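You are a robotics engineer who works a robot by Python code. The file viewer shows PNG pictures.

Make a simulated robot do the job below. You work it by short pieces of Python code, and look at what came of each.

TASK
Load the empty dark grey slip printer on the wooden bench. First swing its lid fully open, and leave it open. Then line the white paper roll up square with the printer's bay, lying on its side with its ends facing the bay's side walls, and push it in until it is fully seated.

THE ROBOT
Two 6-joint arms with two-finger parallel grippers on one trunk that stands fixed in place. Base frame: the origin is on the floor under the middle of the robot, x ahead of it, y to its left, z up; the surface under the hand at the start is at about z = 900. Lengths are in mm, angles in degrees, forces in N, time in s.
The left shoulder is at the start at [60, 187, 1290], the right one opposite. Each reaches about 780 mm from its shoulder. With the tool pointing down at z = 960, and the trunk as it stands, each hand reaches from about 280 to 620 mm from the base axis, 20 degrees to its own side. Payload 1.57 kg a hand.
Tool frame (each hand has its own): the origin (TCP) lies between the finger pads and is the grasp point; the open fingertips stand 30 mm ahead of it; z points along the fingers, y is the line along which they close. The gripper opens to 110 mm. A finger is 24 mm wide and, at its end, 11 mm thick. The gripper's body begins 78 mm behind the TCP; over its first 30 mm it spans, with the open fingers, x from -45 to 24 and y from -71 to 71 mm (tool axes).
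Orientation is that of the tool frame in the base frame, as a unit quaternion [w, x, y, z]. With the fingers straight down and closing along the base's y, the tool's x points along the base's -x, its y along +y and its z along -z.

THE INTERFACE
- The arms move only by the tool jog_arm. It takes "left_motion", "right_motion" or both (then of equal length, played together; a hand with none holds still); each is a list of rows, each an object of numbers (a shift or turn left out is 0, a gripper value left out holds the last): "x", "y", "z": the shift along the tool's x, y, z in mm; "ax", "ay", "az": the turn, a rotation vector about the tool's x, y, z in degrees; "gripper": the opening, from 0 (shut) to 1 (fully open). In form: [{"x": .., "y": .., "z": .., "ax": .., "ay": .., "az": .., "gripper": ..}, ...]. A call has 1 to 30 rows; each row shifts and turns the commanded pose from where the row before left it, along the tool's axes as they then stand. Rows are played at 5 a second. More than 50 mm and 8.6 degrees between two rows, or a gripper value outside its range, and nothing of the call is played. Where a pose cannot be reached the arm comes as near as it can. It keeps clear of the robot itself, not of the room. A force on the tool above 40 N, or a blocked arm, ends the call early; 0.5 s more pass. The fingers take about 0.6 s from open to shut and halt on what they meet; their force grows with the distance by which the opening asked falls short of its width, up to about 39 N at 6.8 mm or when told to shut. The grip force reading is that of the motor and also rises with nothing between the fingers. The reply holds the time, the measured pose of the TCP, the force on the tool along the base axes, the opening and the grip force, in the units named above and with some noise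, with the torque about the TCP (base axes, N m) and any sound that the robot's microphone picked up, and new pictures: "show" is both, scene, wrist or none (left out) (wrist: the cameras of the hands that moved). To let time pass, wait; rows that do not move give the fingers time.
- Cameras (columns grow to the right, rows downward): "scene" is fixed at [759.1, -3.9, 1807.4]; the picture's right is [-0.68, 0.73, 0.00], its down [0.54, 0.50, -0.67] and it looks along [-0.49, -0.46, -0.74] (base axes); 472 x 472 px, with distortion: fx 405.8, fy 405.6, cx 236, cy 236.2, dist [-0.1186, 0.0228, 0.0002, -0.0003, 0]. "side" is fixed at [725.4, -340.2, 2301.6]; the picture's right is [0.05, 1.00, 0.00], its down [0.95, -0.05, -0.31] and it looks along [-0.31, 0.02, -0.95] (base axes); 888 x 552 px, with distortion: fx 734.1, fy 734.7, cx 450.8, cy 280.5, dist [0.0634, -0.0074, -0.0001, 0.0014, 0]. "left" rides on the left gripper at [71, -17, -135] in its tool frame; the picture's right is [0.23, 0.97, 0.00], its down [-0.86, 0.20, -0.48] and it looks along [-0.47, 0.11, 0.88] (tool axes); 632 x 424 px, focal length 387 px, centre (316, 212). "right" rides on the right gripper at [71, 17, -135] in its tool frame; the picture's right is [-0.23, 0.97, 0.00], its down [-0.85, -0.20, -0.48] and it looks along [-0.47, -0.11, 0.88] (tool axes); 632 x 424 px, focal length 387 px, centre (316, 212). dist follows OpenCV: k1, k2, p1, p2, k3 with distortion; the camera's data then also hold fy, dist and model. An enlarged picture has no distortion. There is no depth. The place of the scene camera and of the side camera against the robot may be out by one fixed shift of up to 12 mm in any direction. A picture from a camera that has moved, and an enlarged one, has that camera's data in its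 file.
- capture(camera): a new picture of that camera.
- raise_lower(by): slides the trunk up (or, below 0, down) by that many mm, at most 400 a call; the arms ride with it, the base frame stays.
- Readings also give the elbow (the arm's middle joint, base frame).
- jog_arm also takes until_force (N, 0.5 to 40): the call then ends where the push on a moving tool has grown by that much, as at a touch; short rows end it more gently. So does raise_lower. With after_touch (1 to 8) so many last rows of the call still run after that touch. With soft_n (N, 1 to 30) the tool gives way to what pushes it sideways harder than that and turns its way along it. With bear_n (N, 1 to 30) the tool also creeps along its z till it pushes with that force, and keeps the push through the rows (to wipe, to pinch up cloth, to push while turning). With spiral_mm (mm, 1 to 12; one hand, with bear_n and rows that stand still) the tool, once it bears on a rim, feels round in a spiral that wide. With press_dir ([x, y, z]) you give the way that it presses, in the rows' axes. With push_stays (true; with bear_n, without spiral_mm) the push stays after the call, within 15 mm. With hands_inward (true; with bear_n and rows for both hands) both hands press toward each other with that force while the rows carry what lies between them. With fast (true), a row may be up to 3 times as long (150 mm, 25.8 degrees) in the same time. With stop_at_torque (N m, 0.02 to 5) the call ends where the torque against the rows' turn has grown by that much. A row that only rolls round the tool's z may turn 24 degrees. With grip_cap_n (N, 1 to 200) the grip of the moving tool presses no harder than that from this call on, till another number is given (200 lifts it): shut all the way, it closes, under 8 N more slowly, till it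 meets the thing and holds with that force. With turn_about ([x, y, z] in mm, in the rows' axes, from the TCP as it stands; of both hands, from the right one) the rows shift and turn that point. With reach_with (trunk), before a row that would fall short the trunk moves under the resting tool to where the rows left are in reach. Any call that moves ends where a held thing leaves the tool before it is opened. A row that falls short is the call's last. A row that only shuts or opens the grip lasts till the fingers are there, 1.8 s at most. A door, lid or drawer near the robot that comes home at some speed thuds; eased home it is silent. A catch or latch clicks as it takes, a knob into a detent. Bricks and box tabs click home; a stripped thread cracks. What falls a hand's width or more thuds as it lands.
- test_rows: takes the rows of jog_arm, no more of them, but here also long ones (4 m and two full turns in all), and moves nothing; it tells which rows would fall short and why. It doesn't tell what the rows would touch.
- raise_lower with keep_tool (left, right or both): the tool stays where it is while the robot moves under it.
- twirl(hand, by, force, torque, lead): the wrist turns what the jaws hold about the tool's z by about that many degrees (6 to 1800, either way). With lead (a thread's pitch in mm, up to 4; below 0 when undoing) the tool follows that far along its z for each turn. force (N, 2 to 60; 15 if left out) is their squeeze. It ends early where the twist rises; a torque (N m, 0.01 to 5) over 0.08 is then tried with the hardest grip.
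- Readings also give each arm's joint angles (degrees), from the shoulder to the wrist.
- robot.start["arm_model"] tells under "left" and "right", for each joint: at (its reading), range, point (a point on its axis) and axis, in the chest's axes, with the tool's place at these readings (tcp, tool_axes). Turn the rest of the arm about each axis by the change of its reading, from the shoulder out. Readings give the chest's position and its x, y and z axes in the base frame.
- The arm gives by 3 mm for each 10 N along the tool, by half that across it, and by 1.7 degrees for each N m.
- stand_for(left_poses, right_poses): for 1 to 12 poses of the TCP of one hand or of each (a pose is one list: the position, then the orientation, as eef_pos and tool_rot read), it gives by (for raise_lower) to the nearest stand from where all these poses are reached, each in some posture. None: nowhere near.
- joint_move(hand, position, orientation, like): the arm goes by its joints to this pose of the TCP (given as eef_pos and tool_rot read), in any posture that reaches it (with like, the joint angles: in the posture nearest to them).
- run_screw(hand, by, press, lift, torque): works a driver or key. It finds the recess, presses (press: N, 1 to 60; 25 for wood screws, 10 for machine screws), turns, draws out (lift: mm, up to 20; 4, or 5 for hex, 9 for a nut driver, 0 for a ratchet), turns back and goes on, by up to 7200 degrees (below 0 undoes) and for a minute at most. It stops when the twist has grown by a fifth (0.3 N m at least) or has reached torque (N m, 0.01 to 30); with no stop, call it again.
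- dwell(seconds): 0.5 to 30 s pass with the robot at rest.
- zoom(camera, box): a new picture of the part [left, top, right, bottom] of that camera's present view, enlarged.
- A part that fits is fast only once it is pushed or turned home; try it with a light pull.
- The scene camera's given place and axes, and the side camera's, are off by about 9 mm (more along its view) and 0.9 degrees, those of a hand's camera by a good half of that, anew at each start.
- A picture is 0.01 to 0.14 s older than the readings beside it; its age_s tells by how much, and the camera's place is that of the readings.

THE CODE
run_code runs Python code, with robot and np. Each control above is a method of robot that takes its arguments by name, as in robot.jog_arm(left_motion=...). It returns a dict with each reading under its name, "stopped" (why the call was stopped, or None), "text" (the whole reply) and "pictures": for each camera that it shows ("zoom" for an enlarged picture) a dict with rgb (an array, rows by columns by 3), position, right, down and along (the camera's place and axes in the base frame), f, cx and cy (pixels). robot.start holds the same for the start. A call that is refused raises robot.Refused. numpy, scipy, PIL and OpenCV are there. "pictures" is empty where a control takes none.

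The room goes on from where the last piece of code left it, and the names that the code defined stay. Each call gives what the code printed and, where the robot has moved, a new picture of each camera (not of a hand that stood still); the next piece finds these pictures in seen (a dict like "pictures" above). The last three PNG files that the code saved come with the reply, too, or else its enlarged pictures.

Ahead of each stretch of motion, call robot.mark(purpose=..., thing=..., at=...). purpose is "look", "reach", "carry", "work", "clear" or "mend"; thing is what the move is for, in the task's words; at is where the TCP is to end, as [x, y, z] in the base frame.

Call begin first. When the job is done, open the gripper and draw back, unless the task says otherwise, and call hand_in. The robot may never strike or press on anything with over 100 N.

Request:
begin()

```text
The code runs in /workdir/runs/start0.
t: 0.0
left_eef_pos: [405.5, -19.5, 1338.0]
left_tool_rot: [0.0, -0.001, 1.0, 0.001]
left_force: [0.3, -0.3, -0.4]
left_moment: [-0.01, -0.01, 0.0]
left_gripper_width: 110.1
left_finger_force: 0.0
left_joint angles: [-30.6, 25.5, 0.0, 60.9, 0.0, 93.6, 30.7]
left_elbow: [194.7, 107.5, 1531.5]
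right_eef_pos: [172.0, -521.0, 1242.1]
right_tool_rot: [-0.001, 0.001, 1.0, 0.0]
right_force: [0.6, 0.4, -0.3]
right_moment: [0.01, -0.01, -0.01]
right_gripper_width: 110.0
right_finger_force: 0.0
right_joint angles: [71.5, 15.2, 0.0, 98.5, -0.1, 66.3, -71.4]
right_elbow: [92.8, -287.8, 1556.2]
trunk travel left (down, up): [-818.0, 172.0]
chest position: [1.2, -2.2, 1289.4]
chest axes: [[1.0, 0.0004, -0.0004], [-0.0004, 1.0, 0.0015], [0.0004, -0.0015, 1.0]]
at 0 s; pictures: scene, right, left, side
```

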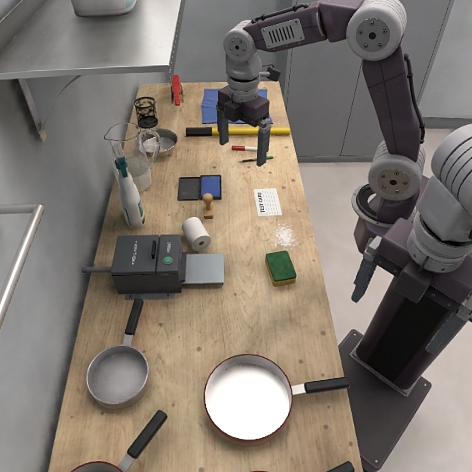

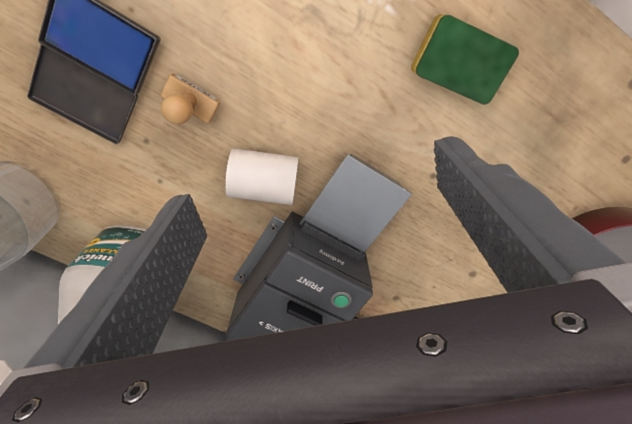

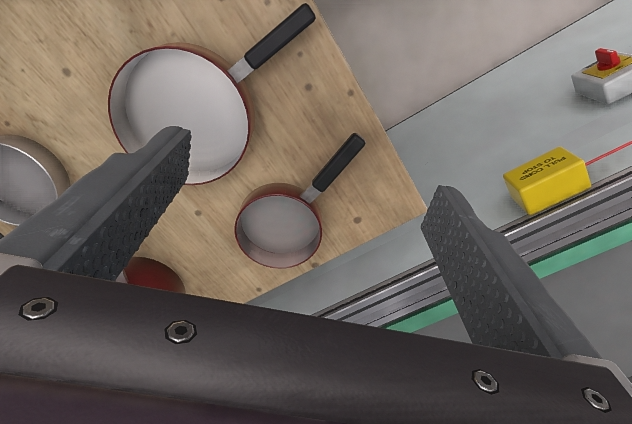

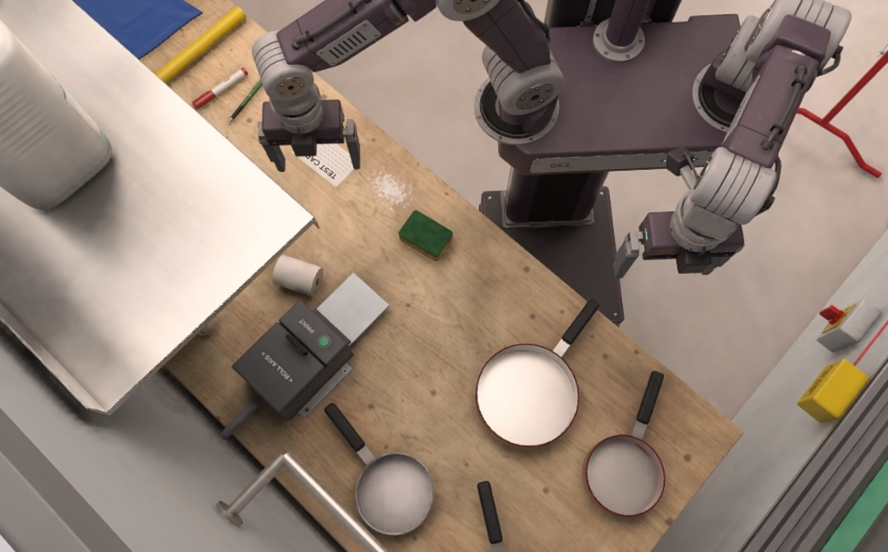

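```python
from PIL import Image
import json
print(robot.start.keys())
print(robot.start['arm_model'])
for k,p in robot.start['pictures'].items():
    print(k,{a:b for a,b in p.items() if a!='rgb'})
z1=robot.zoom(camera='side',box=[210,240,410,440])['pictures']['zoom']
z2=robot.zoom(camera='scene',box=[90,190,240,320])['pictures']['zoom']
z3=robot.zoom(camera='right',box=[200,130,430,350])['pictures']['zoom']
for z in (z1,z2,z3): print(z['rgb'].shape,{a:b for a,b in z.items() if a!='rgb'})
```

```text
dict_keys(['stopped', 'text', 't', 'left_eef_pos', 'left_tool_rot', 'left_force', 'left_moment', 'left_gripper_width', 'left_finger_force', 'left_joint angles', 'left_elbow', 'right_eef_pos', 'right_tool_rot', 'right_force', 'right_moment', 'right_gripper_width', 'right_finger_force', 'right_joint angles', 'right_elbow', 'trunk travel left (down, up)', 'chest position', 'chest axes', 'pictures', 'arm_model'])
{'left': {'at': [-30.65, 25.47, 0.0, 60.95, -0.01, 93.55, 30.69], 'range': [[-129.0, 129.0], [-18.0, 155.0], [0.0, 0.0], [2.0, 147.0], [-164.0, 164.0], [-55.0, 115.0], [-172.0, 172.0]], 'point': [[59.5, 189.1, -99.9], [59.4, 189.3, 0.1], [91.1, 170.6, 77.5], [191.0, 111.6, 243.8], [258.2, 71.8, 282.2], [405.0, -15.1, 293.1], [405.0, -15.2, 223.1]], 'axis': [[-0.0004, 0.0015, 1.0], [0.5097, 0.8603, -0.001], [0.0, 0.0, 0.0], [0.5097, 0.8603, -0.001], [-0.8586, 0.5086, -0.0636], [0.5097, 0.8603, -0.0009], [-0.0009, 0.0016, 1.0]], 'slides': [False, False, False, False, False, False, False], 'tcp': [405.2, -15.5, 50.1], 'tool_axes': [[-1.0, -0.0009, -0.0009], [-0.0009, 1.0, -0.0016], [0.0009, -0.0016, -1.0]]}, 'right': {'at': [71.51, 15.2, 0.0, 98.49, -0.06, 66.27, -71.39], 'range': [[-129.0, 129.0], [-18.0, 155.0], [0.0, 0.0], [2.0, 147.0], [-164.0, 164.0], [-55.0, 115.0],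 [-172.0, 172.0]], 'point': [[59.5, -185.6, -99.4], [59.4, -185.5, 0.6], [66.5, -206.7, 83.4], [93.3, -286.7, 267.7], [120.9, -369.3, 266.1], [170.5, -517.8, 197.7], [170.5, -518.0, 127.7]], 'axis': [[0.0004, -0.0015, -1.0], [0.9484, 0.3171, -0.0001], [0.0, 0.0, 0.0], [0.9484, 0.3171, -0.0001], [0.2905, -0.8691, -0.4003], [0.9483, 0.3175, -0.001], [-0.0002, -0.0025, -1.0]], 'slides': [False, False, False, False, False, False, False], 'tcp': [170.5, -518.4, -45.3], 'tool_axes': [[-1.0, 0.0018, 0.0002], [0.0018, 1.0, -0.0025], [-0.0002, -0.0025, -1.0]]}}
scene {'position': array([ 759.1,   -3.9, 1807.4]), 'right': array([-0.6801,  0.7331,  0.    ]), 'down': array([ 0.5425,  0.5033, -0.6727]), 'along': array([-0.4931, -0.4575, -0.7399]), 'f': 405.8, 'cx': 236.0, 'cy': 236.2, 'fy': 405.6, 'dist': array([-0.1186,  0.0228,  0.0002, -0.0003,  0.    ]), 'model': 'radial', 'age_s': 0.107}
right {'position': array([ 100.8, -505.7, 1378.1]), 'right': array([ 2.278e-01,  9.737e-01, -6.000e-04]), 'down': array([ 0.8559, -0.1998,  0.4771]), 'along': array([ 0.4644, -0.1092, -0.8788]), 'f': 387.2, 'cx': 316.0, 'cy': 212.0, 'age_s': 0.026}
left {'position': array([ 336.5,  -36.4, 1472.3]), 'right': array([-2.274e-01,  9.738e-01,  1.000e-04]), 'down': array([0.8553, 0.1997, 0.478 ]), 'along': array([ 0.4655,  0.1088, -0.8783]), 'f': 387.2, 'cx': 316.0, 'cy': 212.0, 'age_s': 0.017}
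side {'position': array([ 725.4, -340.2, 2301.6]), 'right': array([0.0521, 0.9986, 0.    ]), 'down': array([ 0.9508, -0.0496, -0.3059]), 'along': array([-0.3055,  0.0159, -0.9521]), 'f': 734.1, 'cx': 450.8, 'cy': 280.5, 'fy': 734.7, 'dist': array([ 0.0634, -0.0074, -0.0001,  0.0014,  0.    ]), 'model': 'radial', 'age_s': 0.108}
(549, 888, 3) {'position': array([ 725.4, -340.2, 2301.6]), 'right': array([0.0521, 0.9986, 0.    ]), 'down': array([ 0.9508, -0.0496, -0.3059]), 'along': array([-0.3055,  0.0159, -0.9521]), 'f': 2023.1, 'cx': 830.0, 'cy': 111.5, 'age_s': 0.108}
(472, 472, 3) {'position': array([ 759.1,   -3.9, 1807.4]), 'right': array([-0.6801,  0.7331,  0.    ]), 'down': array([ 0.5425,  0.5033, -0.6727]), 'along': array([-0.4931, -0.4575, -0.7399]), 'f': 1251.5, 'cx': 459.5, 'cy': 176.3, 'age_s': 0.107}
(424, 632, 3) {'position': array([ 100.8, -505.7, 1378.1]), 'right': array([ 2.278e-01,  9.737e-01, -6.000e-04]), 'down': array([ 0.8559, -0.1998,  0.4771]), 'along': array([ 0.4644, -0.1092, -0.8788]), 'f': 746.3, 'cx': 317.9, 'cy': 158.0, 'age_s': 0.026}
at 0 s; pictures: 002_zoom.png, 003_zoom.png, 004_zoom.png
```

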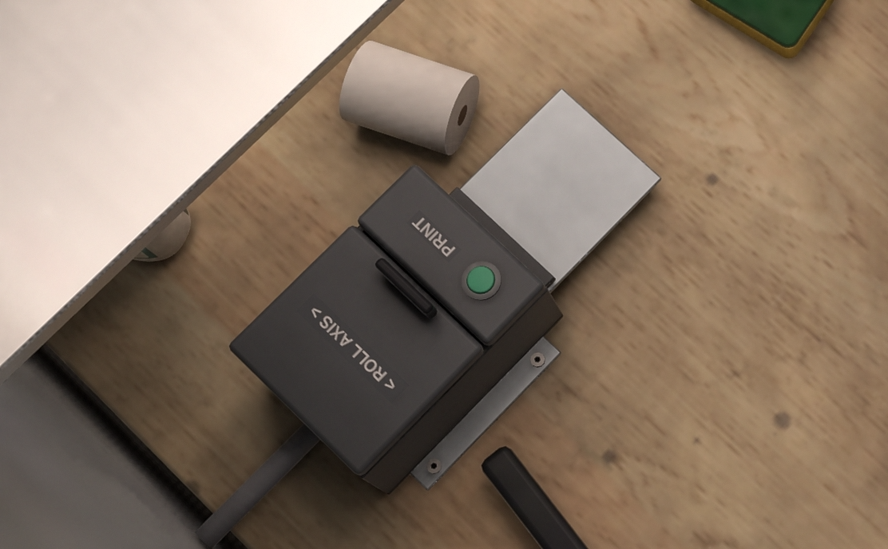

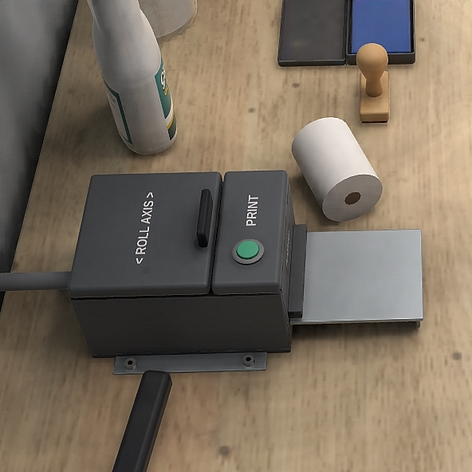

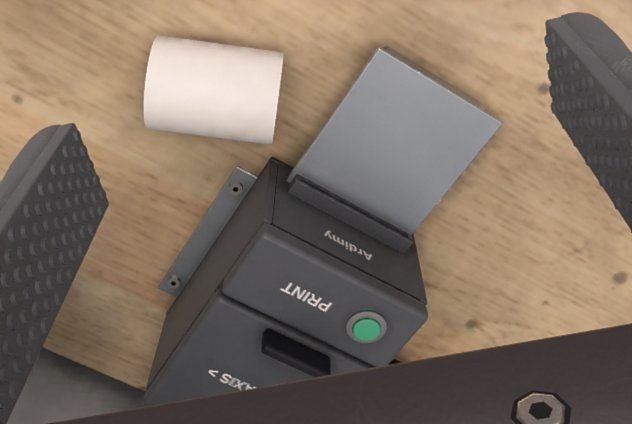

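```python
z4=robot.zoom(camera='side',box=[225,295,373,425])['pictures']['zoom']
z5=robot.zoom(camera='scene',box=[105,225,190,305])['pictures']['zoom']
z6=robot.zoom(camera='right',box=[255,255,385,345])['pictures']['zoom']
for z in (z4,z5,z6): print(z['rgb'].shape,{a:b for a,b in z.items() if a!='rgb'})
```

```text
(549, 888, 3) {'position': array([ 725.4, -340.2, 2301.6]), 'right': array([0.0521, 0.9986, 0.    ]), 'down': array([ 0.9508, -0.0496, -0.3059]), 'along': array([-0.3055,  0.0159, -0.9521]), 'f': 3114.7, 'cx': 1085.5, 'cy': -61.4, 'age_s': 0.108}
(472, 472, 3) {'position': array([ 759.1,   -3.9, 1807.4]), 'right': array([-0.6801,  0.7331,  0.    ]), 'down': array([ 0.5425,  0.5033, -0.6727]), 'along': array([-0.4931, -0.4575, -0.7399]), 'f': 2201.5, 'cx': 721.6, 'cy': 77.2, 'age_s': 0.107}
(424, 632, 3) {'position': array([ 100.8, -505.7, 1378.1]), 'right': array([ 2.278e-01,  9.737e-01, -6.000e-04]), 'down': array([ 0.8559, -0.1998,  0.4771]), 'along': array([ 0.4644, -0.1092, -0.8788]), 'f': 1824.3, 'cx': 297.2, 'cy': -202.6, 'age_s': 0.026}
at 0 s; pictures: 005_zoom.png, 006_zoom.png, 007_zoom.png
```

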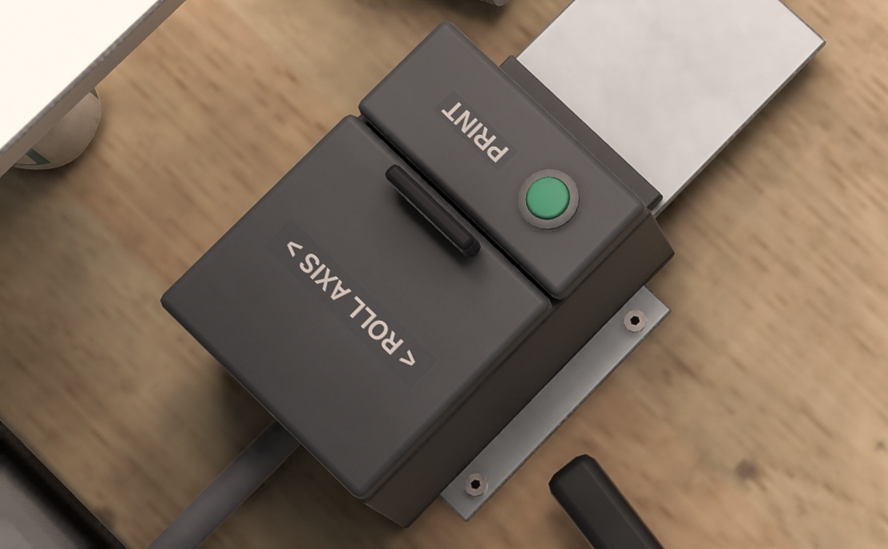

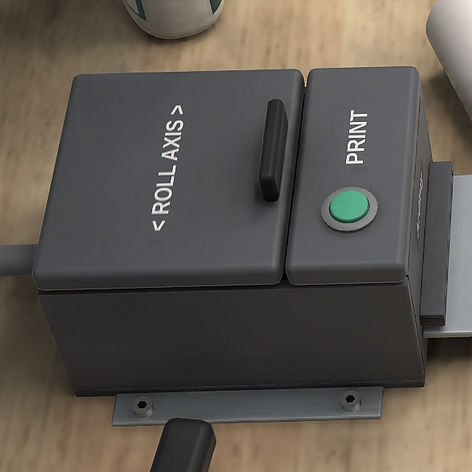

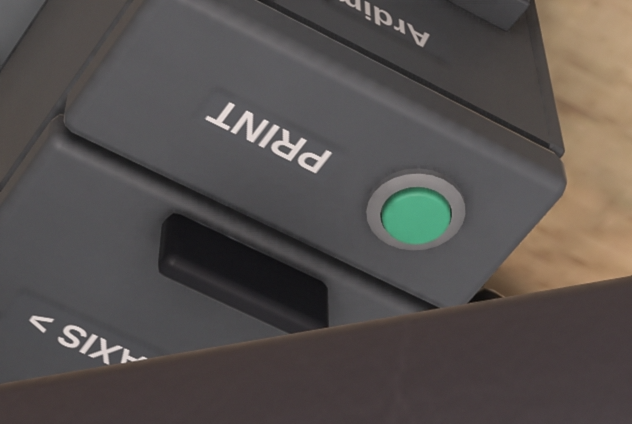

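```python
import cv2
from scipy.spatial.transform import Rotation as Rot
from scipy.optimize import least_squares
np.set_printoptions(precision=2,suppress=True,linewidth=160)
def ray(p,u,v):
    if 'dist' in p:
        K=np.array([[p['f'],0,p['cx']],[0,p['fy'],p['cy']],[0,0,1]])
        x,y=cv2.undistortPoints(np.array([[[u,v]]],float),K,np.array(p['dist']))[0,0]
    else:
        x,y=(u-p['cx'])/p['f'],(v-p['cy'])/p['f']
    d=p['along']+x*p['right']+y*p['down']
    return np.array(p['position'],float),d/np.linalg.norm(d)
def proj(p,X):
    d=np.asarray(X,float)-p['position']
    x,y=(d@p['right'])/(d@p['along']),(d@p['down'])/(d@p['along'])
    if 'dist' in p:
        k1,k2,p1,p2,k3=p['dist'];r2=x*x+y*y;g=1+k1*r2+k2*r2*r2
        x,y=x*g+2*p1*x*y+p2*(r2+2*x*x),y*g+p1*(r2+2*y*y)+2*p2*x*y
    return np.stack([p['cx']+p['f']*x,p['cy']+p.get('fy',p['f'])*y],-1)
def tri(*obs):
    A=np.zeros((3,3));b=np.zeros(3);rs=[]
    for p,u,v in obs:
        o,d=ray(p,u,v);M=np.eye(3)-np.outer(d,d);A+=M;b+=M@o;rs.append((o,M))
    X=np.linalg.solve(A,b)
    return X,np.array([np.linalg.norm(M@(X-o)) for o,M in rs])
def onz(p,u,v,z):
    o,d=ray(p,u,v);return o+d*(z-o[2])/d[2]
print('btn',tri((z4,548,197),(z5,349,205),(z6,416,216)))
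print('tray1',tri((z1,561,89),(z2,420,229),(z3,386,47)))
print('tray2',tri((z1,661,179),(z2,423,319),(z3,501,125)))
print('screw1',tri((z4,635,320),(z5,350,401)))
print('screw2',tri((z4,476,484),(z5,143,404)))
print('>',tri((z4,288,242),(z5,178,106),(z6,30,318)))
print('<',tri((z4,414,365),(z5,158,230)))
print('lid rear R',tri((z4,164,301),(z5,75,76)))
print('lid rear L',tri((z4,360,494),(z5,35,276)))
print('lid front R',tri((z4,351,117),(z5,301,70),(z6,55,135)))
print('lid front L',tri((z4,548,303),(z5,281,272)))
print('fin R',tri((z4,391,170),(z5,275,101),(z6,166,264)))
print('fin L',tri((z4,471,248),(z5,266,176)))
z7=robot.zoom(camera='side',box=[240,230,388,322])['pictures']['zoom']
z8=robot.zoom(camera='scene',box=[160,190,240,270])['pictures']['zoom']
z9=robot.zoom(camera='right',box=[205,138,320,215])['pictures']['zoom']
```

```text
btn (array([ 414.29, -551.  , 1026.33]), array([3.81, 5.63, 4.64]))
tray1 (array([ 263.75, -505.79,  957.37]), array([3.82, 5.57, 5.94]))
tray2 (array([ 331.48, -440.31,  953.06]), array([5.05, 4.4 , 2.52]))
screw1 (array([ 454.93, -523.83,  948.14]), array([1.62, 1.62]))
screw2 (array([ 522.34, -592.83,  948.63]), array([2.38, 2.38]))
> (array([ 428.25, -658.8 , 1023.01]), array([2.5 , 5.54, 5.43]))
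< (array([ 485.86, -601.89, 1037.16]), array([2.26, 2.26]))
lid rear R (array([ 454.79, -705.05, 1037.32]), array([1.47, 1.47]))
lid rear L (array([ 536.73, -624.  , 1032.91]), array([2.07, 2.07]))
lid front R (array([ 373.43, -635.02, 1020.7 ]), array([4.03, 6.3 , 5.38]))
lid front L (array([ 461.48, -548.14, 1030.84]), array([2.55, 2.55]))
fin R (array([ 403.26, -613.21, 1040.34]), array([3.19, 5.89, 5.28]))
fin L (array([ 442.86, -574.75, 1058.77]), array([2.64, 2.64]))
at 0 s; pictures: 008_zoom.png, 009_zoom.png, 010_zoom.png
```

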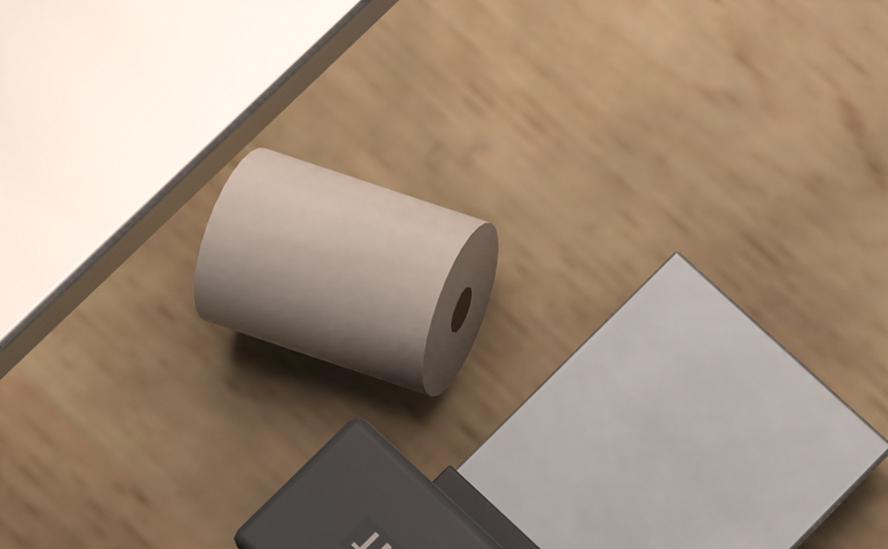

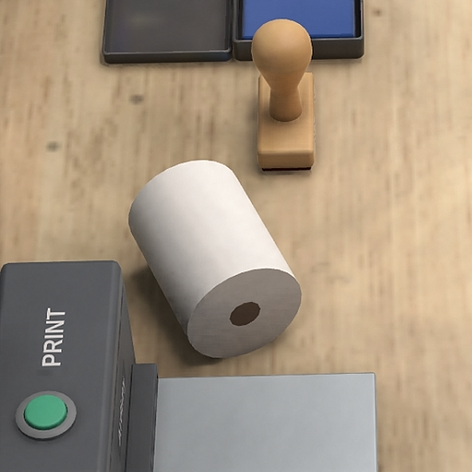

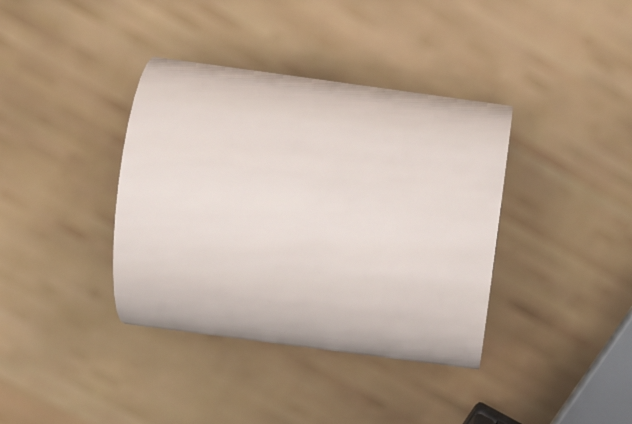

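```python
za=robot.zoom(camera='side',box=[240,90,388,182])['pictures']['zoom']
zb=robot.zoom(camera='scene',box=[205,85,295,175])['pictures']['zoom']
zc=robot.zoom(camera='side',box=[605,195,753,287])['pictures']['zoom']
Rr=Rot.from_quat([0.001,1,0,-0.001]).as_matrix()
for nm,z,pos in (('za',za,robot.start['right_eef_pos']),('zb',zb,robot.start['right_eef_pos']),('zc',zc,robot.start['left_eef_pos'])):
    for s in (-1,1):
        print(nm,s,proj(z,np.array(pos)+Rr@np.array([0,s*60,30])))
S0=robot.start['pictures']
for s in (-1,1):
  for x in (-12,12):
    print(s,x,proj(S0['right'],np.array(robot.start['right_eef_pos'])+Rr@np.array([x,s*55,30])))
```

```text
za -1 [274.74 473.39]
za 1 [714.34 453.47]
zb -1 [114.   351.14]
zb 1 [304.01 458.74]
zc -1 [111.46 454.48]
zc 1 [612.77 430.55]
-1 -12 [216.33 223.9 ]
-1 12 [198.56 180.71]
1 -12 [439.95 177.88]
1 12 [435.74 128.59]
at 0 s; pictures: 011_zoom.png, 012_zoom.png, 013_zoom.png
```

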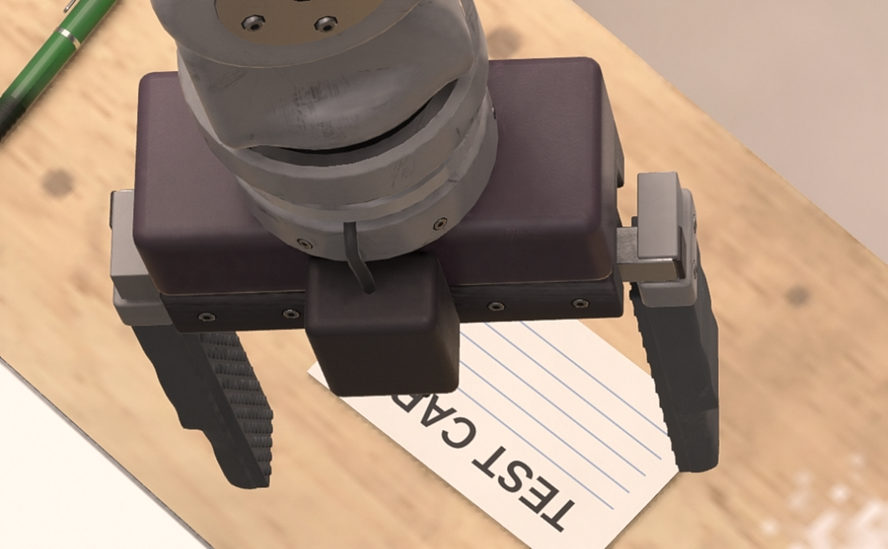

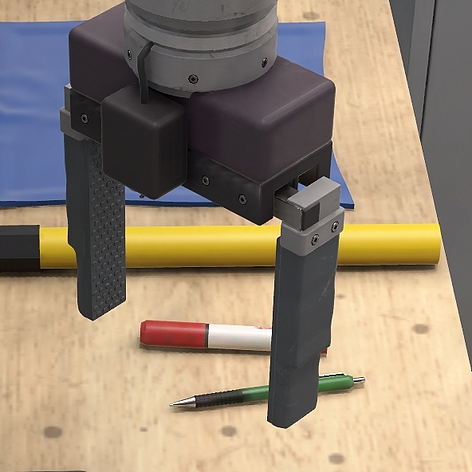

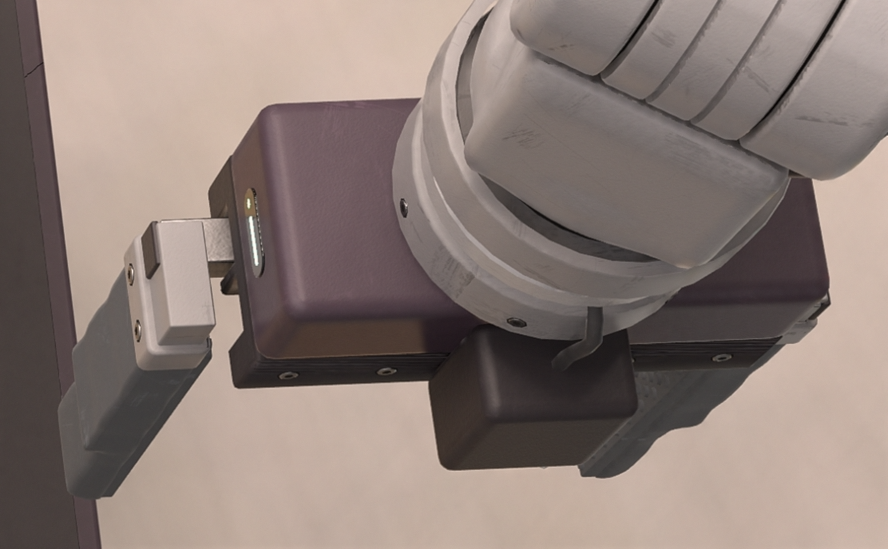

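```python
zd=robot.zoom(camera='right',box=[140,175,260,255])['pictures']['zoom']
ze=robot.zoom(camera='right',box=[400,125,520,205])['pictures']['zoom']
def ortho(p,z,x0,x1,y0,y1,res=1.0):
    xs=np.arange(x0,x1,res);ys=np.arange(y0,y1,res)
    Y,X=np.meshgrid(ys,xs)
    uv=proj(p,np.stack([X,Y,np.full_like(X,z)],-1)).astype(np.float32)
    return cv2.remap(p['rgb'],uv[...,0],uv[...,1],cv2.INTER_LINEAR)
zs=robot.zoom(camera='side',box=[200,130,600,440])['pictures']['zoom']
zsc=robot.zoom(camera='scene',box=[100,150,320,370])['pictures']['zoom']
im=np.hstack([ortho(p,935,50.,600,-800.,-250) for p in (zs,zsc,S0['right'])])
Image.fromarray(im).save('o.png')
Image.fromarray(zd['rgb']).save('zd.png');Image.fromarray(ze['rgb']).save('ze.png')
```

```text
at 0 s; pictures: o.png, zd.png, ze.png
```

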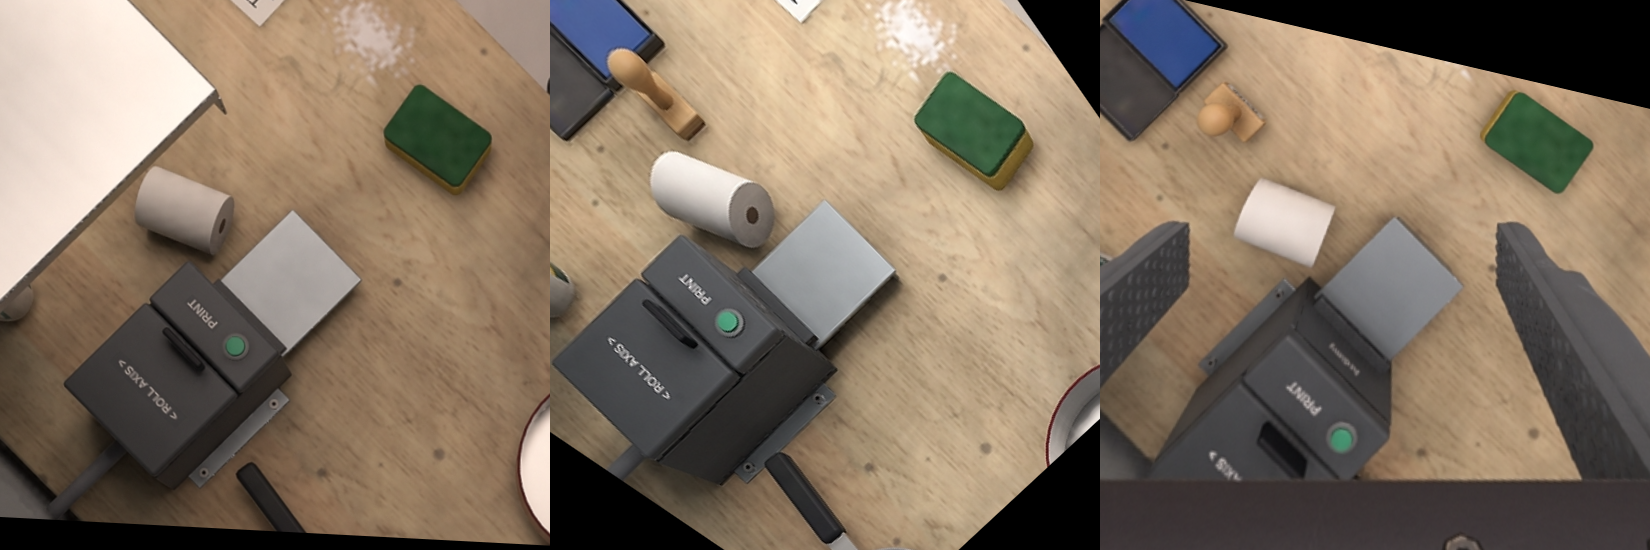

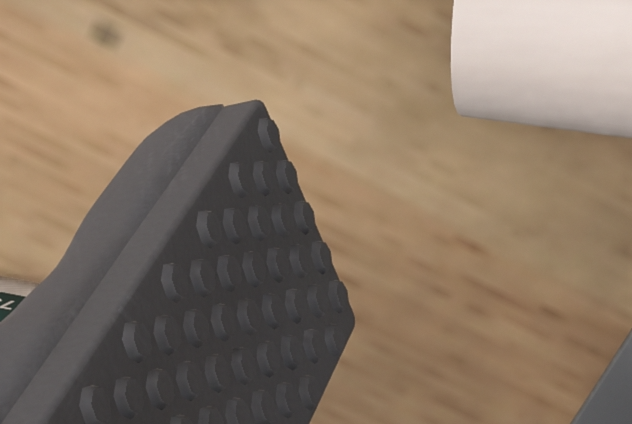

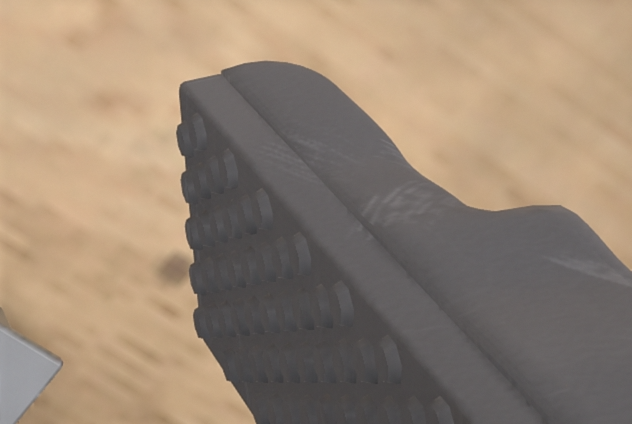

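```python
for z in (z1,z4,z7,za,zc,zs): z['cam']='side'
for z in (z2,z5,z8,zb,zsc): z['cam']='scene'
for z in (z3,z6,z9,zd,ze): z['cam']='right'
for k in S0: S0[k]['cam']=k
def Z(cam,box):
    z=robot.zoom(camera=cam,box=[int(b) for b in box])['pictures']['zoom'];z['cam']=cam;return z
zs2=Z('side',[380,250,780,550]); zsc2=Z('scene',[150,260,362,472])
def hp(im):
    g=cv2.cvtColor(im,cv2.COLOR_RGB2GRAY).astype(np.float32)
    return cv2.GaussianBlur(g,(0,0),1.2)-cv2.GaussianBlur(g,(0,0),7)
def wood(im):
    h=cv2.cvtColor(im,cv2.COLOR_RGB2HSV)
    return (h[...,0]>8)&(h[...,0]<25)&(h[...,1]>35)&(h[...,1]<140)&(h[...,2]>80)
def tmatch(pa,pb,z,x0,x1,y0,y1,w=20,s=25,step=25,thr=0.7):
    A=ortho(pa,z,x0,x1,y0,y1);B=ortho(pb,z,x0,x1,y0,y1)
    a,b=hp(A),hp(B);ma,mb=wood(A),wood(B);out=[]
    for i in range(w+s,a.shape[0]-w-s,step):
        for j in range(w+s,a.shape[1]-w-s,step):
            if ma[i-w-4:i+w+5,j-w-4:j+w+5].mean()<0.99: continue
            r=cv2.matchTemplate(b[i-w-s:i+w+s+1,j-w-s:j+w+s+1],a[i-w:i+w+1,j-w:j+w+1],cv2.TM_CCOEFF_NORMED)
            _,m,_,(dj,di)=cv2.minMaxLoc(r)
            if m<thr or min(di,dj)==0 or max(di,dj)==2*s: continue
            fi=di+0.5*(r[di-1,dj]-r[di+1,dj])/(r[di-1,dj]-2*m+r[di+1,dj])-s
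            fj=dj+0.5*(r[di,dj-1]-r[di,dj+1])/(r[di,dj-1]-2*m+r[di,dj+1])-s
            ii,jj=i+di-s,j+dj-s
            if mb[ii-w:ii+w+1,jj-w:jj+w+1].mean()<0.98: continue
            out.append(((pa,*proj(pa,[x0+i,y0+j,z])),(pb,*proj(pb,[x0+i+fi,y0+j+fj,z]))))
    return out
M=[]
for pa,pb,box in ((zs,zsc,(0.,700,-850.,-150)),(zs,S0['right'],(0.,700,-850.,-150)),(zsc,S0['right'],(0.,700,-950.,-150)),(zs2,S0['left'],(250.,800,-400.,300)),(zsc2,S0['left'],(250.,800,-400.,300)),(zs2,zsc2,(250.,800,-500.,300))):
    m=tmatch(pa,pb,935,*box);print(pa['cam'],pb['cam'],len(m));M+=m
CAMS=['side','scene','right','left']
def corr(p,c):
    Rm=np.stack([p['right'],p['down'],p['along']],1)
    U,_,Vt=np.linalg.svd(Rm);Rm=U@Vt
    q=dict(p);q['position']=p['position']+Rm@c[:3]
    R2=Rm@Rot.from_rotvec(np.radians(c[3:])).as_matrix()
    q['right'],q['down'],q['along']=R2.T
    return q
def Rq(q): return Rot.from_quat([q[1],q[2],q[3],q[0]]).as_matrix()
st=robot.start
def tool(st,h,v): return np.array(st[h+'_eef_pos'])+Rq(st[h+'_tool_rot'])@np.array(v,float)
known=[((za,248,488),tool(st,'right',[-10,-60.5,29]),1.5),((za,698,471),tool(st,'right',[-10,60.5,29]),1.5),
((zb,87,316),tool(st,'right',[-10,-60.5,29]),1.5),((zb,276,424),tool(st,'right',[-10,60.5,29]),1.5),
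((zc,92,497),tool(st,'left',[-10,-60.5,29]),1.5),((zc,600,476),tool(st,'left',[-10,60.5,29]),1.5),
((zd,308,209),tool(st,'right',[0,-55.5,30]),1.0),((ze,190,207),tool(st,'right',[0,55.5,30]),1.0)]
free=[[(z4,548,197),(z5,349,205),(z6,416,218)],[(z7,676,253),(z8,375,374),(z3,386,47)],[(z1,661,179),(z2,423,319),(z3,501,125)],
[(z4,635,320),(z5,350,401)],[(z4,476,484),(z5,143,404)],[(z4,288,242),(z5,178,106),(z6,30,318)],[(z4,414,365),(z5,158,230)],[(z7,461,309),(z8,245,313)]]
def run_ba(M,free,known,x0=None):
    def res(x):
        C={k:x[6*i:6*i+6] for i,k in enumerate(CAMS)};zt=x[24];r=[]
        cache={}
        def cp(p):
            if id(p) not in cache: cache[id(p)]=corr(p,C[p['cam']])
            return cache[id(p)]
        for k in CAMS:
            s=1 if k in('side','scene') else 0.45
            r+=list(C[k][:3]/(8*s))+list(C[k][3:]/(0.65*s))
        for a,b in M:
            r+=list((onz(cp(a[0]),a[1],a[2],zt)-onz(cp(b[0]),b[1],b[2],zt))[:2]/1.0)
        for f in free:
            ob=[(cp(p),u,v) for p,u,v in f];X,_=tri(*ob)
            for p,u,v in ob:
                r+=list((proj(p,X)-[u,v])*((X-p['position'])@p['along'])/p['f']/0.6)
        for (p,u,v),X,s in known:
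            p=cp(p);r+=list((proj(p,X)-[u,v])*((X-p['position'])@p['along'])/p['f']/s)
        return np.array(r)
    if x0 is None: x0=np.r_[np.zeros(24),935]
    s=least_squares(res,x0,loss='soft_l1',diff_step=None)
    return s
sol=run_ba(M,free,known)
print(sol.x[:24].reshape(4,6),sol.x[24],np.sqrt(np.mean(sol.fun**2)),sol.fun[-16:])
print(np.sqrt(np.diag(np.linalg.inv(sol.jac.T@sol.jac))))
CC={k:sol.x[6*i:6*i+6] for i,k in enumerate(CAMS)}
def c(p): return corr(p,CC[p['cam']])
def T(*obs): return tri(*[(c(p),u,v) for p,u,v in obs])
for f in free: print(T(*f))
print('lid rear R',T((z4,164,301),(z5,75,76)))
print('lid rear L',T((z4,360,494),(z5,35,276)))
print('lid front R',T((z4,351,117),(z5,301,70),(z6,55,135)))
print('lid front L',T((z4,548,303),(z5,281,272)))
print('fin R',T((z4,391,170),(z5,275,101),(z6,166,264)))
print('fin L',T((z4,471,248),(z5,266,176)))
```

```text
side scene 142
side right 75
scene right 96
side left 53
scene left 17
side scene 129
[[ 5.74  1.92  5.13 -0.01  0.02 -0.55]
 [ 3.24  8.2  -7.84 -0.72  0.25 -0.22]
 [ 2.64 -4.12  1.76  0.31  0.12 -0.02]
 [ 0.57 -1.71  0.04 -0.3   0.13 -0.  ]] 903.7859309943511 1.3765065099615 [ 0.44 -0.57 -0.11 -0.37 -0.62  0.35 -0.3   0.72  0.5  -0.24  0.83 -0.36  0.38 -0.33 -1.17  0.24]
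[2.67 2.71 2.93 0.12 0.11 0.12 1.83 1.21 2.29 0.05 0.1  0.11 0.83 0.78 1.03 0.08 0.09 0.11 1.75 1.98 1.16 0.15 0.14 0.12 1.78]
(array([ 417.84, -544.42, 1008.1 ]), array([0.16, 0.32, 0.23]))
(array([ 263.56, -499.07,  932.34]), array([2.14, 0.35, 2.47]))
(array([ 332.85, -431.78,  931.29]), array([0.2 , 1.16, 1.28]))
(array([ 452.55, -521.14,  907.93]), array([0.12, 0.12]))
(array([ 523.  , -590.71,  910.93]), array([0.37, 0.37]))
(array([ 432.02, -654.18, 1003.73]), array([0.44, 0.63, 0.36]))
(array([ 485.76, -600.11, 1003.7 ]), array([0.64, 0.64]))
(array([ 280.49, -570.78,  933.9 ]), array([0.32, 0.32]))
lid rear R (array([ 454.54, -705.67, 1003.4 ]), array([0.26, 0.26]))
lid rear L (array([ 538.35, -621.94, 1000.5 ]), array([0.19, 0.19]))
lid front R (array([ 376.31, -630.53, 1000.58]), array([1.17, 1.03, 0.33]))
lid front L (array([ 460.05, -545.67,  996.1 ]), array([0.97, 0.97]))
fin R (array([ 406.62, -608.  , 1021.57]), array([0.25, 0.26, 0.02]))
fin L (array([ 441.23, -572.93, 1025.42]), array([1.28, 1.28]))
at 0 s; pictures: 018_zoom.png, 019_zoom.png
```

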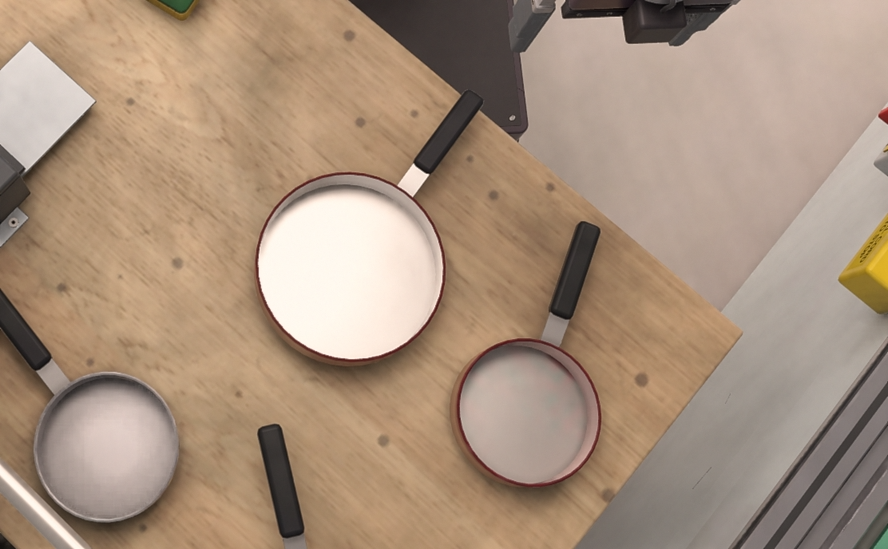

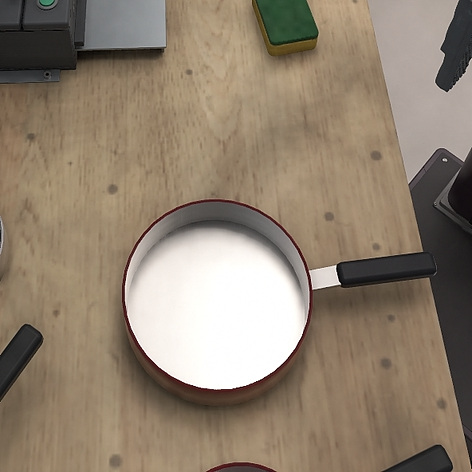

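```python
M=[]
for pa,pb,box in ((zs,zsc,(0.,700,-850.,-150)),(zs,S0['right'],(0.,700,-850.,-150)),(zsc,S0['right'],(0.,700,-950.,-150)),(zs2,S0['left'],(250.,800,-400.,300)),(zsc2,S0['left'],(250.,800,-400.,300)),(zs2,zsc2,(250.,800,-500.,300))):
    m=tmatch(c(pa),c(pb),903.8,*box,s=6,step=30,thr=0.75);print(pa['cam'],pb['cam'],len(m))
    M+=[((pa,*a[1:]),(pb,*b[1:])) for a,b in m]
sol=run_ba(M,free,known,sol.x)
print(sol.x[:24].reshape(4,6),sol.x[24],np.sqrt(np.mean(sol.fun**2)),sol.fun[-16:])
CC={k:sol.x[6*i:6*i+6] for i,k in enumerate(CAMS)}
for f in free: print(T(*f))
print('shelf corner',T((S0['side'],315,219),(S0['scene'],170,63)))
print('rail corner',T((S0['side'],286,458),(S0['scene'],40,208)))
print('bottle top?',T((S0['right'],100,265),(S0['scene'],133,215)))
zf=Z('scene',[90,110,190,240]); zg=Z('right',[0,140,250,380]); zh=Z('scene',[0,0,200,200])
```

```text
side scene 99
side right 52
scene right 65
side left 45
scene left 22
side scene 102
[[ 6.14  0.6   3.59 -0.08  0.   -0.53]
 [ 3.62  8.62 -8.57 -0.72  0.22 -0.19]
 [ 2.34 -3.92  1.98  0.37  0.1  -0.03]
 [ 0.96 -1.51  0.29 -0.29  0.12  0.02]] 902.6094483254494 0.38299728009943956 [ 0.58 -0.41 -0.07 -0.26 -0.6   0.14 -0.32  0.45  0.21 -0.24  0.44 -0.39  0.68 -0.34 -0.75  0.2 ]
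(array([ 417.98, -544.87, 1007.22]), array([0.1 , 0.32, 0.25]))
(array([ 263.55, -499.43,  931.28]), array([2.13, 0.34, 2.45]))
(array([ 332.95, -432.04,  930.2 ]), array([0.19, 1.16, 1.3 ]))
(array([ 452.79, -521.66,  906.7 ]), array([0.13, 0.13]))
(array([ 523.33, -591.41,  909.69]), array([0.36, 0.36]))
(array([ 432.16, -654.81, 1002.86]), array([0.55, 0.66, 0.36]))
(array([ 485.93, -600.8 , 1002.6 ]), array([0.6, 0.6]))
(array([ 280.4 , -571.32,  932.7 ]), array([0.28, 0.28]))
shelf corner (array([ 399.91, -469.19, 1533.05]), array([2.38, 2.38]))
rail corner (array([ 646.17, -531.63, 1361.87]), array([1.17, 1.17]))
bottle top? (array([ 335.58, -843.2 ,  926.02]), array([23.87, 23.87]))
at 0 s; pictures: 020_zoom.png, 021_zoom.png, 022_zoom.png
```

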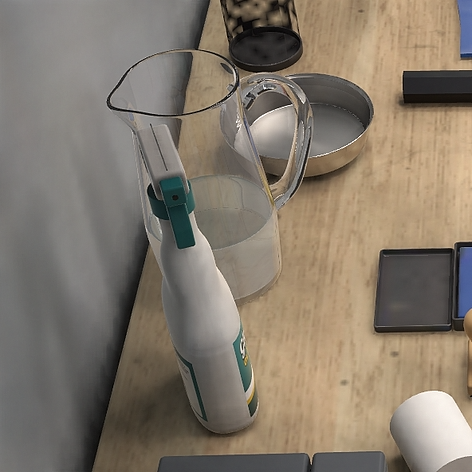

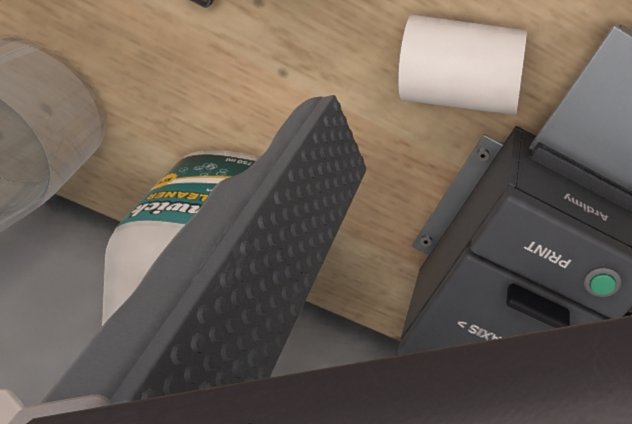

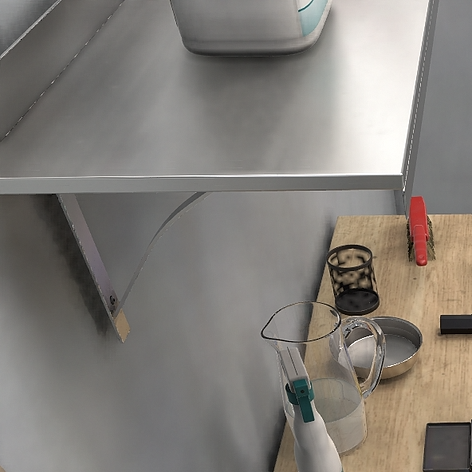

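```python
zi=Z('side',[0,130,400,450]); zj=Z('side',[270,185,370,255])
th=np.radians(45.0)
eu=np.array([np.sin(th),-np.cos(th),0]) # toward rear of printer
ev=np.array([np.cos(th),np.sin(th),0])  # along roll axis (robot's left)
def ortho2(p,z,u0,u1,v0,v1,res=0.25,grid=10):
    us=np.arange(u0,u1,res);vs=np.arange(v0,v1,res)
    V,U=np.meshgrid(vs,us)
    X=U[...,None]*eu+V[...,None]*ev+np.array([0,0,z])
    uv=proj(p,X).astype(np.float32)
    im=cv2.remap(p['rgb'],uv[...,0],uv[...,1],cv2.INTER_LINEAR)
    im=(255*(im/255.)**0.7).astype(np.uint8)
    for u in np.arange(np.ceil(u0/grid)*grid,u1,grid):
        i=int(round((u-u0)/res));cv2.line(im,(0,i),(8,i),(255,255,0),1);cv2.putText(im,str(int(u)),(10,i+4),0,0.35,(255,255,0),1)
        for v in np.arange(np.ceil(v0/grid)*grid,v1,grid):
            j=int(round((v-v0)/res));cv2.circle(im,(j,i),1,(255,0,0),-1)
    for v in np.arange(np.ceil(v0/grid)*grid,v1,grid):
        j=int(round((v-v0)/res));cv2.line(im,(j,0),(j,8),(255,255,0),1);cv2.putText(im,str(int(v)),(j-14,20),0,0.33,(255,255,0),1)
    return im
def uvz(X): return np.array([X@eu,X@ev,X[2]])
def W(u,v,z): return u*eu+v*ev+np.array([0,0,z])
print(uvz(np.array([417.98, -544.87, 1007.22])))
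Image.fromarray(zi['rgb']).save('zi.png');Image.fromarray(zj['rgb']).save('zj.png')
Image.fromarray(np.hstack([ortho2(c(p),1002.5,640,840,-190,-45) for p in (z4,z5,z6)])).save('o.png')
```

```text
[ 680.84  -89.72 1007.22]
at 0 s; pictures: zi.png, zj.png, o.png
```

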